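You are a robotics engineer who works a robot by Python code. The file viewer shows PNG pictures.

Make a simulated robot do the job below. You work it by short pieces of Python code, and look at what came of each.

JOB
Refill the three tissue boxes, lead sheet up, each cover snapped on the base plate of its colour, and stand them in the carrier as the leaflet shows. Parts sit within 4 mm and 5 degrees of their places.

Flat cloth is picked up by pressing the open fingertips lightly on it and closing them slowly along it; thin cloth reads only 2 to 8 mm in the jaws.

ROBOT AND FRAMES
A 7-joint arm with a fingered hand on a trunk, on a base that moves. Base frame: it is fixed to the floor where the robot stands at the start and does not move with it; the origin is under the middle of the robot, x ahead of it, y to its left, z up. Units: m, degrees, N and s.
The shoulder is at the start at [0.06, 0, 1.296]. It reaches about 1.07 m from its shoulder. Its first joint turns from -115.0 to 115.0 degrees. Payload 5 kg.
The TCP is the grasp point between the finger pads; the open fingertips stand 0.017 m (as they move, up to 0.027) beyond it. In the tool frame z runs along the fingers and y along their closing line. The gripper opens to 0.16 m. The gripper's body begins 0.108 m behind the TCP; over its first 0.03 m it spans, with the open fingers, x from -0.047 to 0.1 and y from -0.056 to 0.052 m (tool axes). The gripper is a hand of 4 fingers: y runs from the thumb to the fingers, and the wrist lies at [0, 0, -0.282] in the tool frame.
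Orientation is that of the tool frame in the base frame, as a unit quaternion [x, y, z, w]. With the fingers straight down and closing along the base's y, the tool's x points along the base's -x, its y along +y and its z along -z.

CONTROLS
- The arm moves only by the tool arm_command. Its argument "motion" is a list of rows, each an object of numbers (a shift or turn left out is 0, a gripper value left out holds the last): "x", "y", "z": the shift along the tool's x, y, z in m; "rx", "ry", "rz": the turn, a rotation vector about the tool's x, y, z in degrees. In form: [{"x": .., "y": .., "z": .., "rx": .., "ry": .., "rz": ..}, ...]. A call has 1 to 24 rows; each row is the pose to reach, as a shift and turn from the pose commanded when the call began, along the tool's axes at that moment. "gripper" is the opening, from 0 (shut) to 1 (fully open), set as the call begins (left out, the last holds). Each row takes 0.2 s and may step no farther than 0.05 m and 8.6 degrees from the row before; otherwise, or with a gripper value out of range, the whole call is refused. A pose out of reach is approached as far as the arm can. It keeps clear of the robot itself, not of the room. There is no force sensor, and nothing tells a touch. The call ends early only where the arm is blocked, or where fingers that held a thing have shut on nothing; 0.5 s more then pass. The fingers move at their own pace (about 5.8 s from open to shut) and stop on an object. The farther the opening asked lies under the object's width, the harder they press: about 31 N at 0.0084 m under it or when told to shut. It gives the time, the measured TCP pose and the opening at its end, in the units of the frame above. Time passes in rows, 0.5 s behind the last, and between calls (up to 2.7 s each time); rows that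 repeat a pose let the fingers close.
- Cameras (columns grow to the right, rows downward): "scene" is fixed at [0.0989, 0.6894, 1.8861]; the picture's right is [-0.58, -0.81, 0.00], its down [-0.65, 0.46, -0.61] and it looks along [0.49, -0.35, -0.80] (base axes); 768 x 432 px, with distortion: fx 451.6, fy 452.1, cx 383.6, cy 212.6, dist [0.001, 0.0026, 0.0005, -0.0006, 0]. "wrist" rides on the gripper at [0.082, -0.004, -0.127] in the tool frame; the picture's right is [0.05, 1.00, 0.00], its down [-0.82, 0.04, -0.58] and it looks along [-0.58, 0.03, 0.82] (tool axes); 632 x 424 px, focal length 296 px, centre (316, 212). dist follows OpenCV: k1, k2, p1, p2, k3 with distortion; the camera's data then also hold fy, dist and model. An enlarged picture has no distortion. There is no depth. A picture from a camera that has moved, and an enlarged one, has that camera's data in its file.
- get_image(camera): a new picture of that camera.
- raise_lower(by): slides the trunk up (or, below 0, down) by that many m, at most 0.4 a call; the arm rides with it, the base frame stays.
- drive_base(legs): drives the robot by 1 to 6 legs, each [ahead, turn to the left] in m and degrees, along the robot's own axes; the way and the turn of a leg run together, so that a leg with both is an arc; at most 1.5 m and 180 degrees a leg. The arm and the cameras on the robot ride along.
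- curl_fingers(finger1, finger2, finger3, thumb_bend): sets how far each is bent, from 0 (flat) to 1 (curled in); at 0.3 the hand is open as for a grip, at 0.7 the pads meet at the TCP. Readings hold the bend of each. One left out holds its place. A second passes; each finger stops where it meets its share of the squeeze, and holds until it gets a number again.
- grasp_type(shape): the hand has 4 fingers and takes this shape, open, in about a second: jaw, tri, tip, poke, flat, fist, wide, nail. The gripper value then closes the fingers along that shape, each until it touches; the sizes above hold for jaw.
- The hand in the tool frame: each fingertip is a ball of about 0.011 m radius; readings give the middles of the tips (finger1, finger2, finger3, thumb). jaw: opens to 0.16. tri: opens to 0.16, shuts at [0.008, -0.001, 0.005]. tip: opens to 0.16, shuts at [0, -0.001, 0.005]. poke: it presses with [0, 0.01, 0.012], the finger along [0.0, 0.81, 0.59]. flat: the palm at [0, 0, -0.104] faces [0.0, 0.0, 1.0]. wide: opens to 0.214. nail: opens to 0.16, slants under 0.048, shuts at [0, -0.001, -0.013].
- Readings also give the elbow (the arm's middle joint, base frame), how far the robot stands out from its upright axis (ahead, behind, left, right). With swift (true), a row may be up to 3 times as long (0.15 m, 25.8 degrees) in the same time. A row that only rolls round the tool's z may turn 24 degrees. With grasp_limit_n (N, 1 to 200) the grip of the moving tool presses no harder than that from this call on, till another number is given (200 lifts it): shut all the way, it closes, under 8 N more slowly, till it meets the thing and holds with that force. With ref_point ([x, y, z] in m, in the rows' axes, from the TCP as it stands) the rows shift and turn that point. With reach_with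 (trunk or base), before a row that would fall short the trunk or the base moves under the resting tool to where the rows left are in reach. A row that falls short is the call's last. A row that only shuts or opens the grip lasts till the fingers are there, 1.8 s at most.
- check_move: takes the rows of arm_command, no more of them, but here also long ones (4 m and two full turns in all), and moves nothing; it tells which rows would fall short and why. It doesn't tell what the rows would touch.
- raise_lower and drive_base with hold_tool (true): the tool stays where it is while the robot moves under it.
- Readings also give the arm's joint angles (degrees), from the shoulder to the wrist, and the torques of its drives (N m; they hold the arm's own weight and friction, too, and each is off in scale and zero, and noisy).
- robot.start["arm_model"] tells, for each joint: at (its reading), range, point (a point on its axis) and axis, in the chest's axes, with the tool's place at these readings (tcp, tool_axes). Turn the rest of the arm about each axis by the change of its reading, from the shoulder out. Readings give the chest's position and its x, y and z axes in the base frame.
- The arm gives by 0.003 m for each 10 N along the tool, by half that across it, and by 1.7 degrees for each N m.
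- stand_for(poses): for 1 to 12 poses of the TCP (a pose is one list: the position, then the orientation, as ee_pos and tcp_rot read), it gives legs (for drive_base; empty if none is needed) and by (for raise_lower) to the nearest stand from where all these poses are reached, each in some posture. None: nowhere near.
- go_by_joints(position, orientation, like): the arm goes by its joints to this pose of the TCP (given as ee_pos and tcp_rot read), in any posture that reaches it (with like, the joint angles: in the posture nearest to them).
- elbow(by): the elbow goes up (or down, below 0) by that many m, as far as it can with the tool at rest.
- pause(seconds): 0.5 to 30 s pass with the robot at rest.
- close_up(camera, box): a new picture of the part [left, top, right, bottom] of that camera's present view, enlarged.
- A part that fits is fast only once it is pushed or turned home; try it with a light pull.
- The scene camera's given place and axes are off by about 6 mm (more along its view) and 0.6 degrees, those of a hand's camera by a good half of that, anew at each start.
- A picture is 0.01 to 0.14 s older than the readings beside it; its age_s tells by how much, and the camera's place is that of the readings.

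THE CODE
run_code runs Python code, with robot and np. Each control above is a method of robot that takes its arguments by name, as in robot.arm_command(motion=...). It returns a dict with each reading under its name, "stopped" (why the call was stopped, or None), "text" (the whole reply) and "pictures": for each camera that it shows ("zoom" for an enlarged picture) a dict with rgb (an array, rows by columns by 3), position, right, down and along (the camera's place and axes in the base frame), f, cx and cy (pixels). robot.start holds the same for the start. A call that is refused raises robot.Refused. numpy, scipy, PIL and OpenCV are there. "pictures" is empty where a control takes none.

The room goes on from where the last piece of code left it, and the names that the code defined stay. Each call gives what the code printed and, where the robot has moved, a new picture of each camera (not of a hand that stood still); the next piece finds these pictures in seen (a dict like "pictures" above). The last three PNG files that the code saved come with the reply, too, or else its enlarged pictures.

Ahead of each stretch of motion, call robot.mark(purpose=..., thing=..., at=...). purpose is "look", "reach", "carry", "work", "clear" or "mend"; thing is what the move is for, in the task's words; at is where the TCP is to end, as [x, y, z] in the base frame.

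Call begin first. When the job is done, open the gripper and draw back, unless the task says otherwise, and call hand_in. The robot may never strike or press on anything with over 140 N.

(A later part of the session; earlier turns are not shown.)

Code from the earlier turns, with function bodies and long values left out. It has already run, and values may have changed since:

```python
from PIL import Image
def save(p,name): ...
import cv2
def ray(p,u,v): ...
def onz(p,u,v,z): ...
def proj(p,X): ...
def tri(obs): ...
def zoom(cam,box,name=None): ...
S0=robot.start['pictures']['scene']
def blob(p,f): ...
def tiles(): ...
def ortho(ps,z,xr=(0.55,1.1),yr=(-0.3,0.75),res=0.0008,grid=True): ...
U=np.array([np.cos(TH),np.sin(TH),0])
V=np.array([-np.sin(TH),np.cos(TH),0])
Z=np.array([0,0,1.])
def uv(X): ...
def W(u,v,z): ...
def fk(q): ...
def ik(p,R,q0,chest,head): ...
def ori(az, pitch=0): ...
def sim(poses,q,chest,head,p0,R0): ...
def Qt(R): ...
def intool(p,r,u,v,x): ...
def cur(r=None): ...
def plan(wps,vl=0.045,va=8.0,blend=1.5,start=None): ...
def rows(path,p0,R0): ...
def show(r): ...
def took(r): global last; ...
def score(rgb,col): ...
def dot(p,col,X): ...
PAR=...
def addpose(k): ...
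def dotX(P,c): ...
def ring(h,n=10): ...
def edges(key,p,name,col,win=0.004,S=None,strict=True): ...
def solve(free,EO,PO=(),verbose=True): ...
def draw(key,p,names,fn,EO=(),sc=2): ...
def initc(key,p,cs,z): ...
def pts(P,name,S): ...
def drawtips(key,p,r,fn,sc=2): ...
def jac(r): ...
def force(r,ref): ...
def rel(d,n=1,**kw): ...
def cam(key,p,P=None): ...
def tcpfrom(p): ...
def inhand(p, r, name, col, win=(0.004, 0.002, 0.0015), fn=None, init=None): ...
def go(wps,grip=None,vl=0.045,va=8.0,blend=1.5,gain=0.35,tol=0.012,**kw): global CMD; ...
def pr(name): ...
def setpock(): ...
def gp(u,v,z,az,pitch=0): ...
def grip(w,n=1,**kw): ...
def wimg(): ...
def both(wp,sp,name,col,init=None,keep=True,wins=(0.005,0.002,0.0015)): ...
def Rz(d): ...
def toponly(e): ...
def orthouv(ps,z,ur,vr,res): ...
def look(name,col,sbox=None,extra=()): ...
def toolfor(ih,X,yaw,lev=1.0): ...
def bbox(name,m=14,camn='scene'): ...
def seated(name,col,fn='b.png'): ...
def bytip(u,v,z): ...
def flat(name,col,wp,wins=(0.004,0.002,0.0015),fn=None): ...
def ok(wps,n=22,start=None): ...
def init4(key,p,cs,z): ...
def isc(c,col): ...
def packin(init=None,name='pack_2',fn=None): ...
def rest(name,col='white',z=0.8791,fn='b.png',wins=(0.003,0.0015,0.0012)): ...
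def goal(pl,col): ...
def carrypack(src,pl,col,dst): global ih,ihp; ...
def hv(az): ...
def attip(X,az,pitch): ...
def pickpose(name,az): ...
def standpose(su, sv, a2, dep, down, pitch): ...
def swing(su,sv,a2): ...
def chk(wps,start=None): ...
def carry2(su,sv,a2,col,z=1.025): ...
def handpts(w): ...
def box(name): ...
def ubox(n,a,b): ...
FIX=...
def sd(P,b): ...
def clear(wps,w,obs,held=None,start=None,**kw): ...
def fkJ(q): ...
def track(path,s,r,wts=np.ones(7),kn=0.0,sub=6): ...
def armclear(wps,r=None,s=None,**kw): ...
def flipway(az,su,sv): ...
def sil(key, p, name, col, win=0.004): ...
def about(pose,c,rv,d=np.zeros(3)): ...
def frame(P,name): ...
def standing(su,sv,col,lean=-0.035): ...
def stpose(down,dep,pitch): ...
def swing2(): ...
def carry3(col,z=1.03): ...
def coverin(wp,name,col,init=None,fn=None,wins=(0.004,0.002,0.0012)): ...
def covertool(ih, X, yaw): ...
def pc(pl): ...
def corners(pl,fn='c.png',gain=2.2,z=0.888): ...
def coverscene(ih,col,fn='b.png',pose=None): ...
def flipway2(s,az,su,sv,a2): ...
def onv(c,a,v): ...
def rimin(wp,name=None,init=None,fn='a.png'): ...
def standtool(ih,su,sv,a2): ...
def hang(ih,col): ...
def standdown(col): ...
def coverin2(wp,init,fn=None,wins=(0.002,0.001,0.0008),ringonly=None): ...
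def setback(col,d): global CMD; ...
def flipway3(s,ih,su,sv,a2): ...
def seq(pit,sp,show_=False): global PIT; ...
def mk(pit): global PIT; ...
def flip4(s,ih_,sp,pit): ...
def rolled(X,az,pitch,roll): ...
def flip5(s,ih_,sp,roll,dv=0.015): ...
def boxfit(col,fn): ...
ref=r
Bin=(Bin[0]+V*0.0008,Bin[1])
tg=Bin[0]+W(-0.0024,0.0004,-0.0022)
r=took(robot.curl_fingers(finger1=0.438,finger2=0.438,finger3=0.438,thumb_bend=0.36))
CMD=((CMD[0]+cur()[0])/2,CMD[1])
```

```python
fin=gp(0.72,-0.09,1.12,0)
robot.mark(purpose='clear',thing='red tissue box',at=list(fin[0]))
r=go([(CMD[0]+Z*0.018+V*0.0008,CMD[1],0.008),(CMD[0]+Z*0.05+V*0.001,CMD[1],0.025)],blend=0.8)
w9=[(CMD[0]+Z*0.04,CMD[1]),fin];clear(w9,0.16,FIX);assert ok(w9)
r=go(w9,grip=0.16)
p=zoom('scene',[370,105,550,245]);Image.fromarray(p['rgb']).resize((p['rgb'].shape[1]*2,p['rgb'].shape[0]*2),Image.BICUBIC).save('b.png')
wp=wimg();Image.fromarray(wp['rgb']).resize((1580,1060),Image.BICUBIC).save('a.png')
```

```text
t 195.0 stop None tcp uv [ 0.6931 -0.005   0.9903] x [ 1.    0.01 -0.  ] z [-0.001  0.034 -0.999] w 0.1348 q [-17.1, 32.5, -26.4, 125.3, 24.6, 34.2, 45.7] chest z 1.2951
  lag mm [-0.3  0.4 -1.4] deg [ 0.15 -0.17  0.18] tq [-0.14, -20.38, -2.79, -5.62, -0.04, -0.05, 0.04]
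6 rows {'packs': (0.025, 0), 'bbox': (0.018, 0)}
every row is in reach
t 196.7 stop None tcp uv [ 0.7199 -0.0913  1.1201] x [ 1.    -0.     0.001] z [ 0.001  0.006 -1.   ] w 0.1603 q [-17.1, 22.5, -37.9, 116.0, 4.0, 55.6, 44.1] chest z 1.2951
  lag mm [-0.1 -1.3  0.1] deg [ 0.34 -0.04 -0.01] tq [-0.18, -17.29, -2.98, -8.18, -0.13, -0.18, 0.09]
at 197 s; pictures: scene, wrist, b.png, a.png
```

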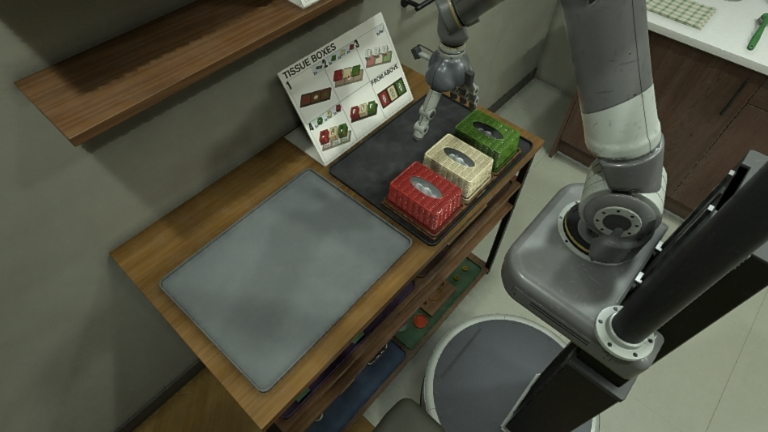

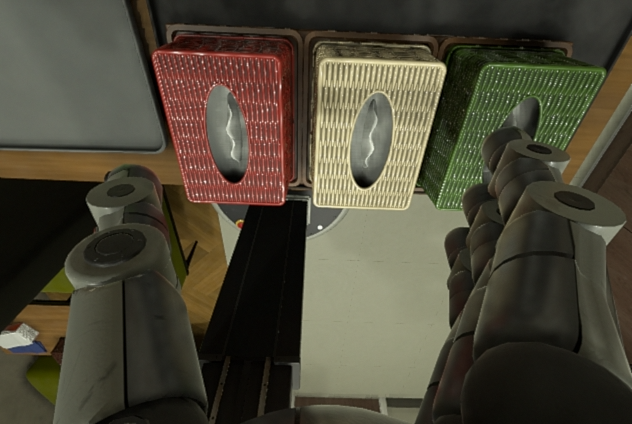

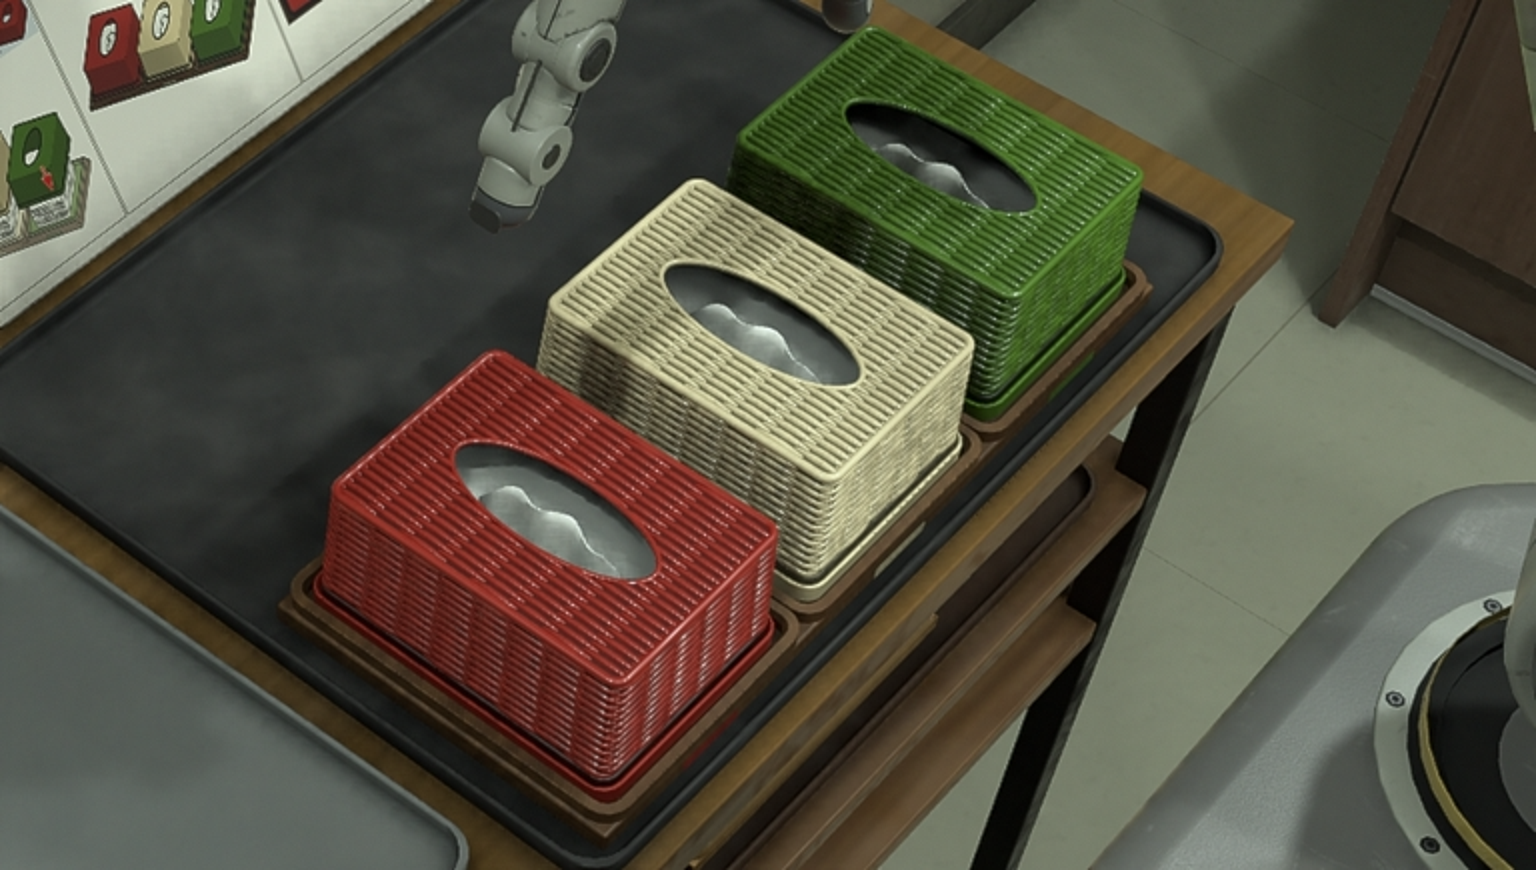

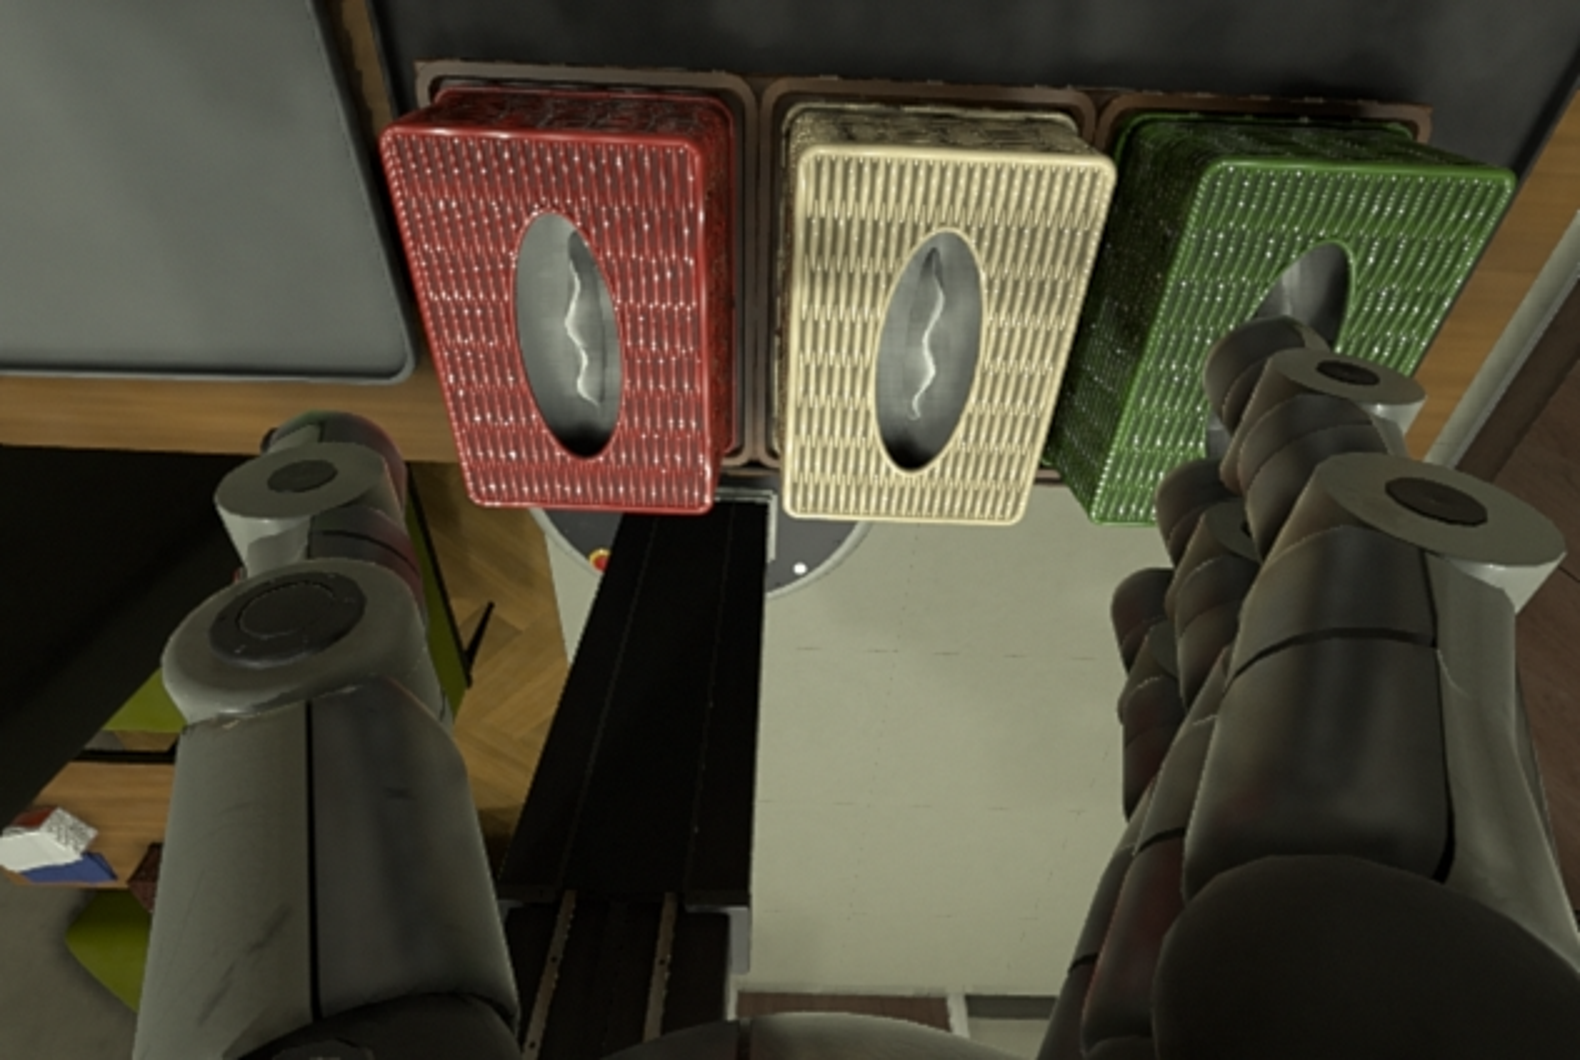

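```python
for col in ('red','beige','green'): boxfit(col,'t.png')
rowsI=[]
for col in ('red','beige','green'):
    a=PAR['pock_'+col];out=[]
    for du,dv in [(0.083,0.06),(-0.083,0.06),(-0.083,-0.06)]:
        x=proj(cam('S',S0),W(a[0]+du,a[1]+dv,0.888))[0];p=zoom('scene',[int(x[0])-64,int(x[1])-36,int(x[0])+64,int(x[1])+36]);c=proj(cam('S',p),W(a[0]+du,a[1]+dv,0.888))[0].astype(int)
        im=p['rgb'][c[1]-30:c[1]+36,c[0]-45:c[0]+45].astype(float);out.append(cv2.resize(np.clip(255*(im/255)**0.6*1.15,0,255).astype(np.uint8),None,fx=5,fy=5,interpolation=cv2.INTER_CUBIC))
    rowsI.append(np.hstack(out))
Image.fromarray(np.vstack(rowsI)).save('a.png')
o=[]
for bx in ([150,15,315,70],[295,20,460,75],[425,25,590,80]):
    im=zoom('wrist',bx)['rgb'].astype(float);h=im.shape[0];im=im[:h*2//3] if h>300 else im
    o.append(cv2.resize(np.clip(255*(im/255)**0.6*1.15,0,255).astype(np.uint8),None,fx=2,fy=2,interpolation=cv2.INTER_CUBIC))
Image.fromarray(np.vstack(o)).save('b.png')
now=robot.get_image(camera='scene')['pictures']['scene']['rgb']
Image.fromarray(cv2.resize(np.vstack([robot.start['pictures']['scene']['rgb'],now]),None,fx=1.5,fy=1.5,interpolation=cv2.INTER_CUBIC)).save('c.png')
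```

```text
cover_fred [ 0.6846 -0.0051  0.9542] x [-1.     0.     0.023] z [-0.023  0.001 -1.   ]
pocket [ 0.6827 -0.0041  0.0081  0.8761]
cover_fbeige [ 0.6843 -0.1518  0.9542] x [-1.    -0.006 -0.004] z [ 0.004  0.009 -1.   ]
pocket [ 0.6839 -0.1499  0.0081  0.8761]
cover_fgreen [ 0.6859 -0.2953  0.9545] x [-1.    -0.002  0.003] z [-0.003  0.003 -1.   ]
pocket [ 0.6851 -0.2957  0.0081  0.8761]
at 197 s; pictures: a.png, b.png, c.png
```

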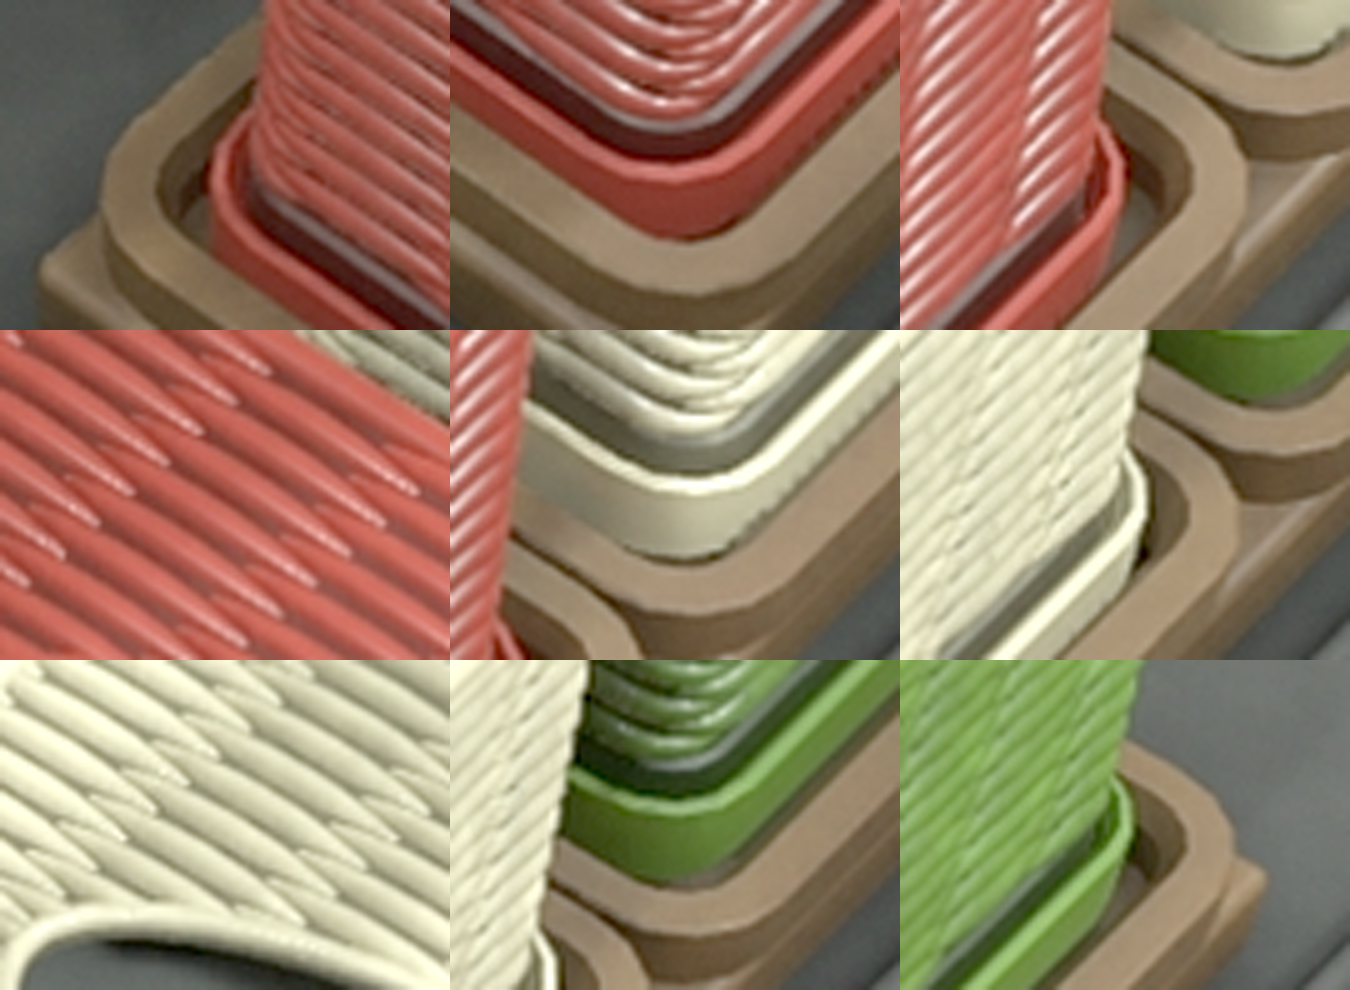

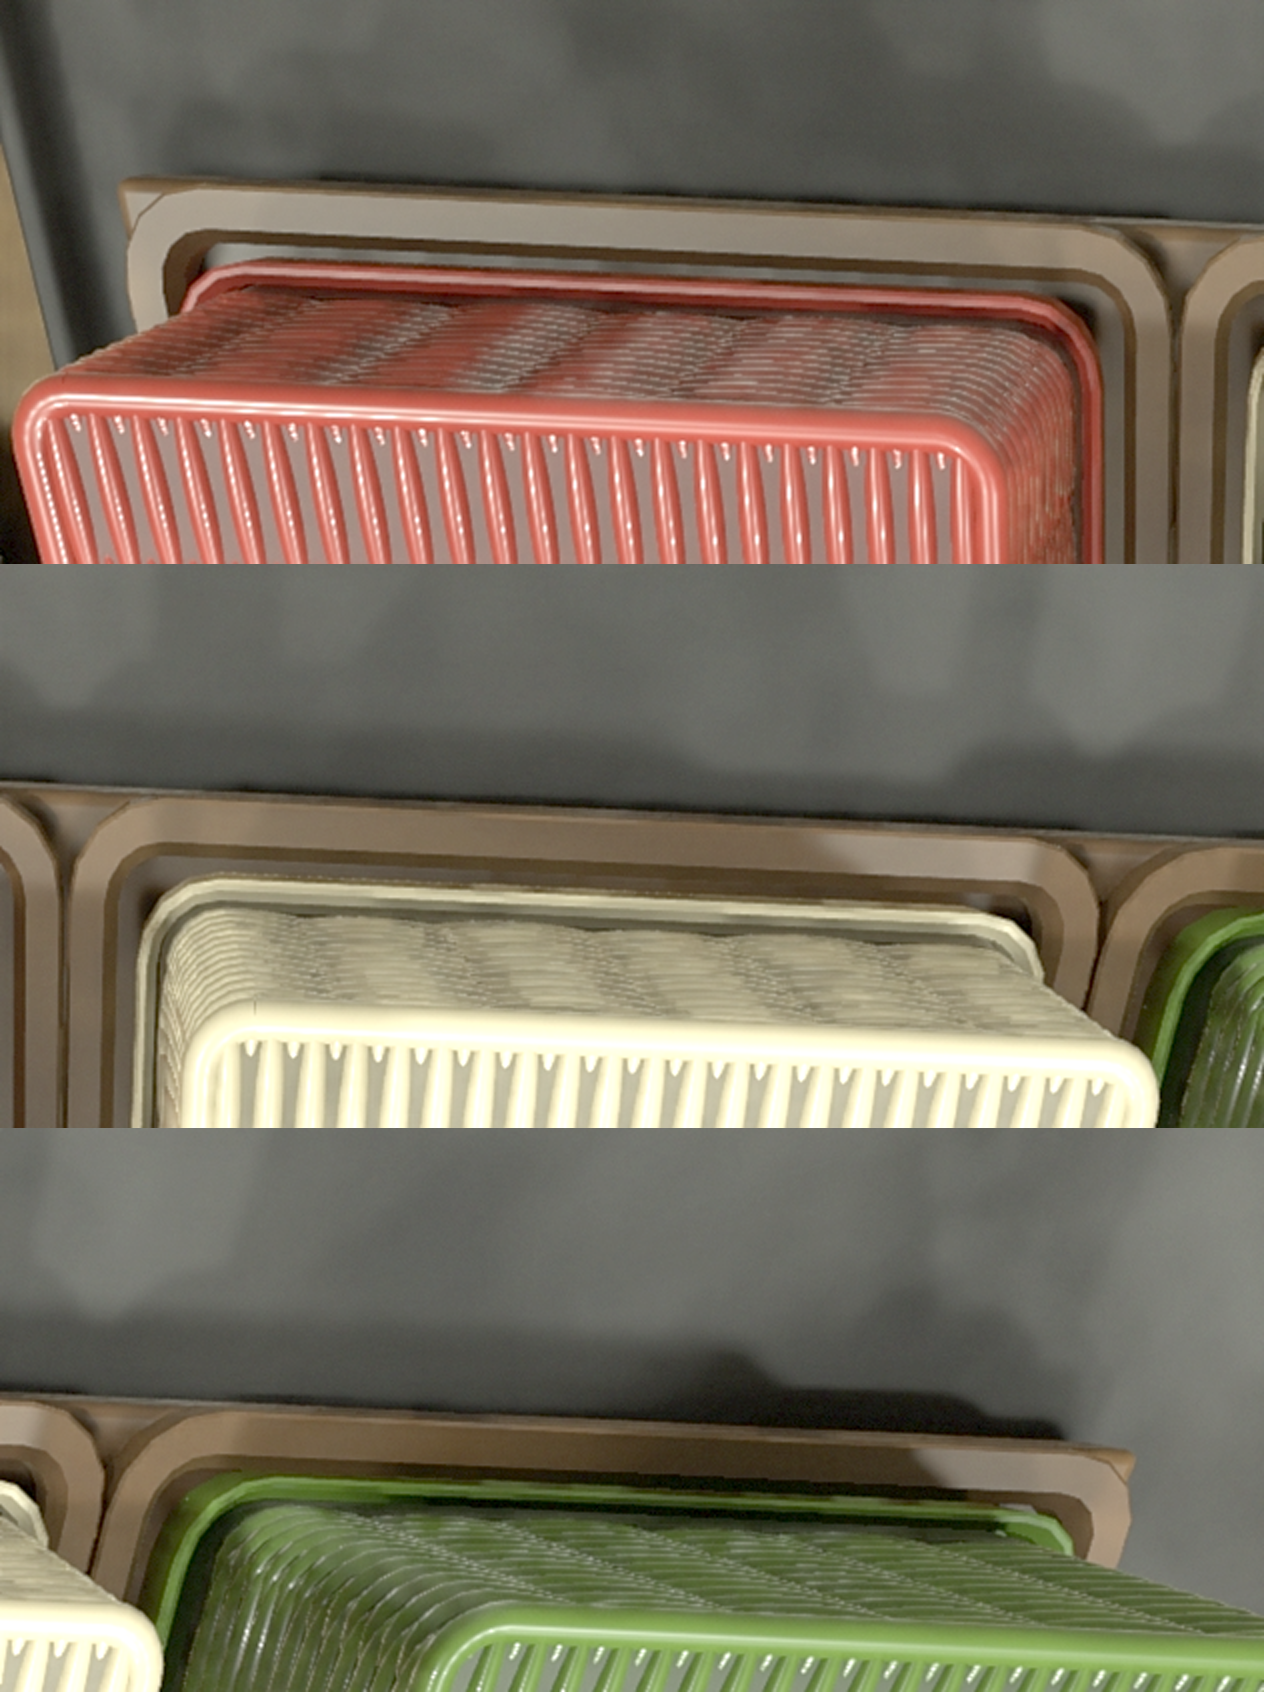

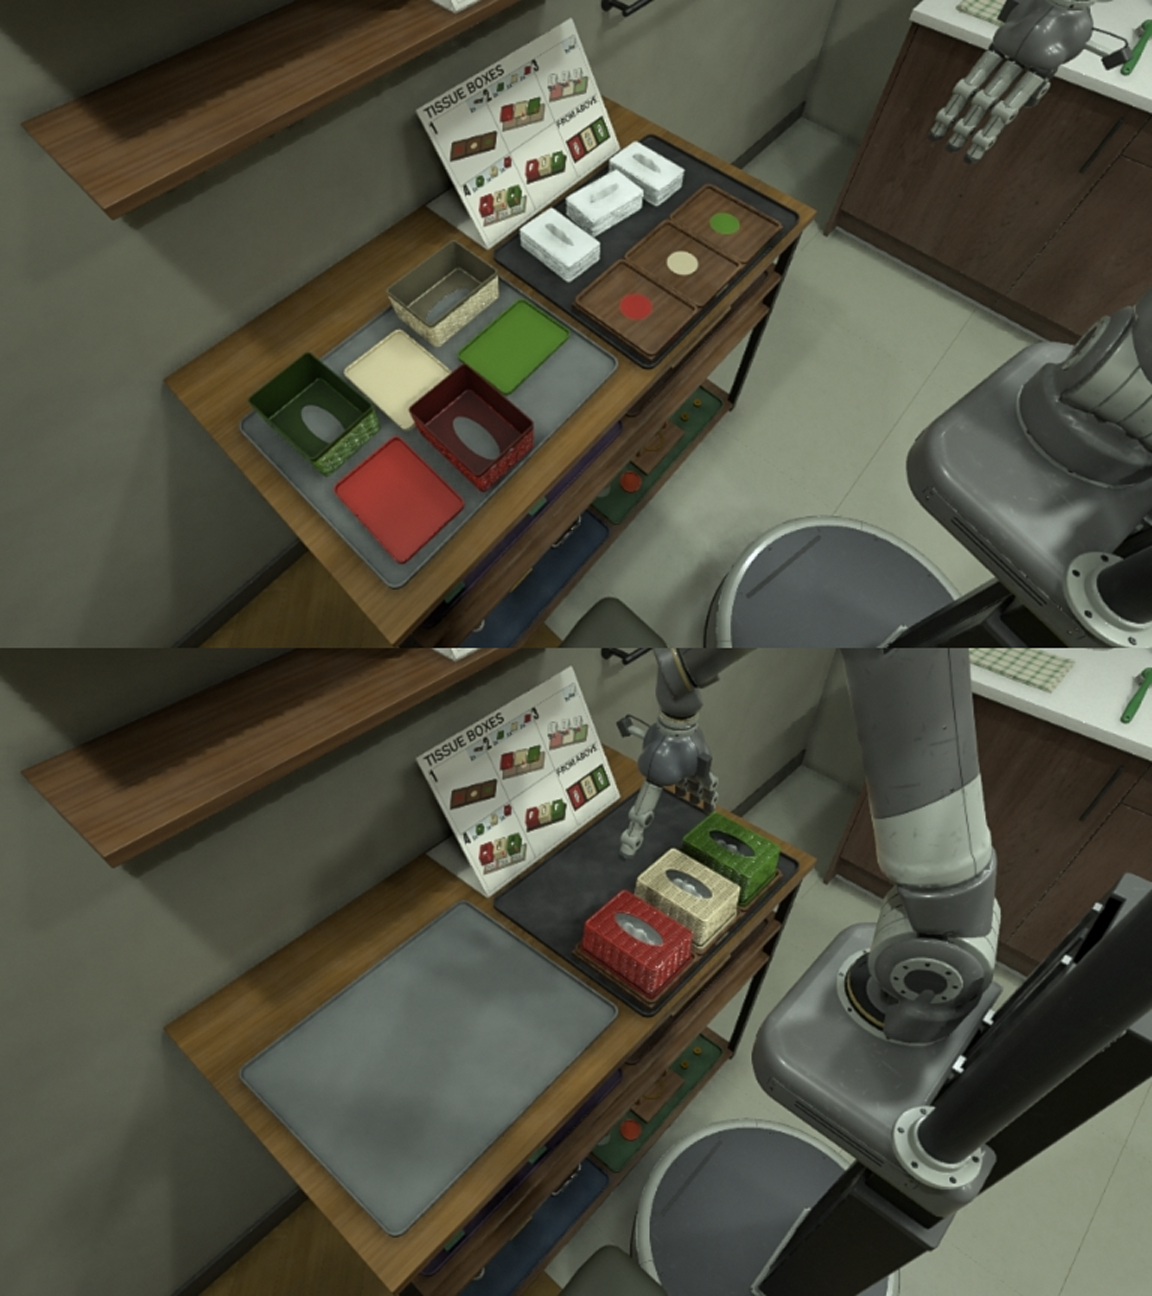

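Request:
hand_in()

```text
Handed in.
```

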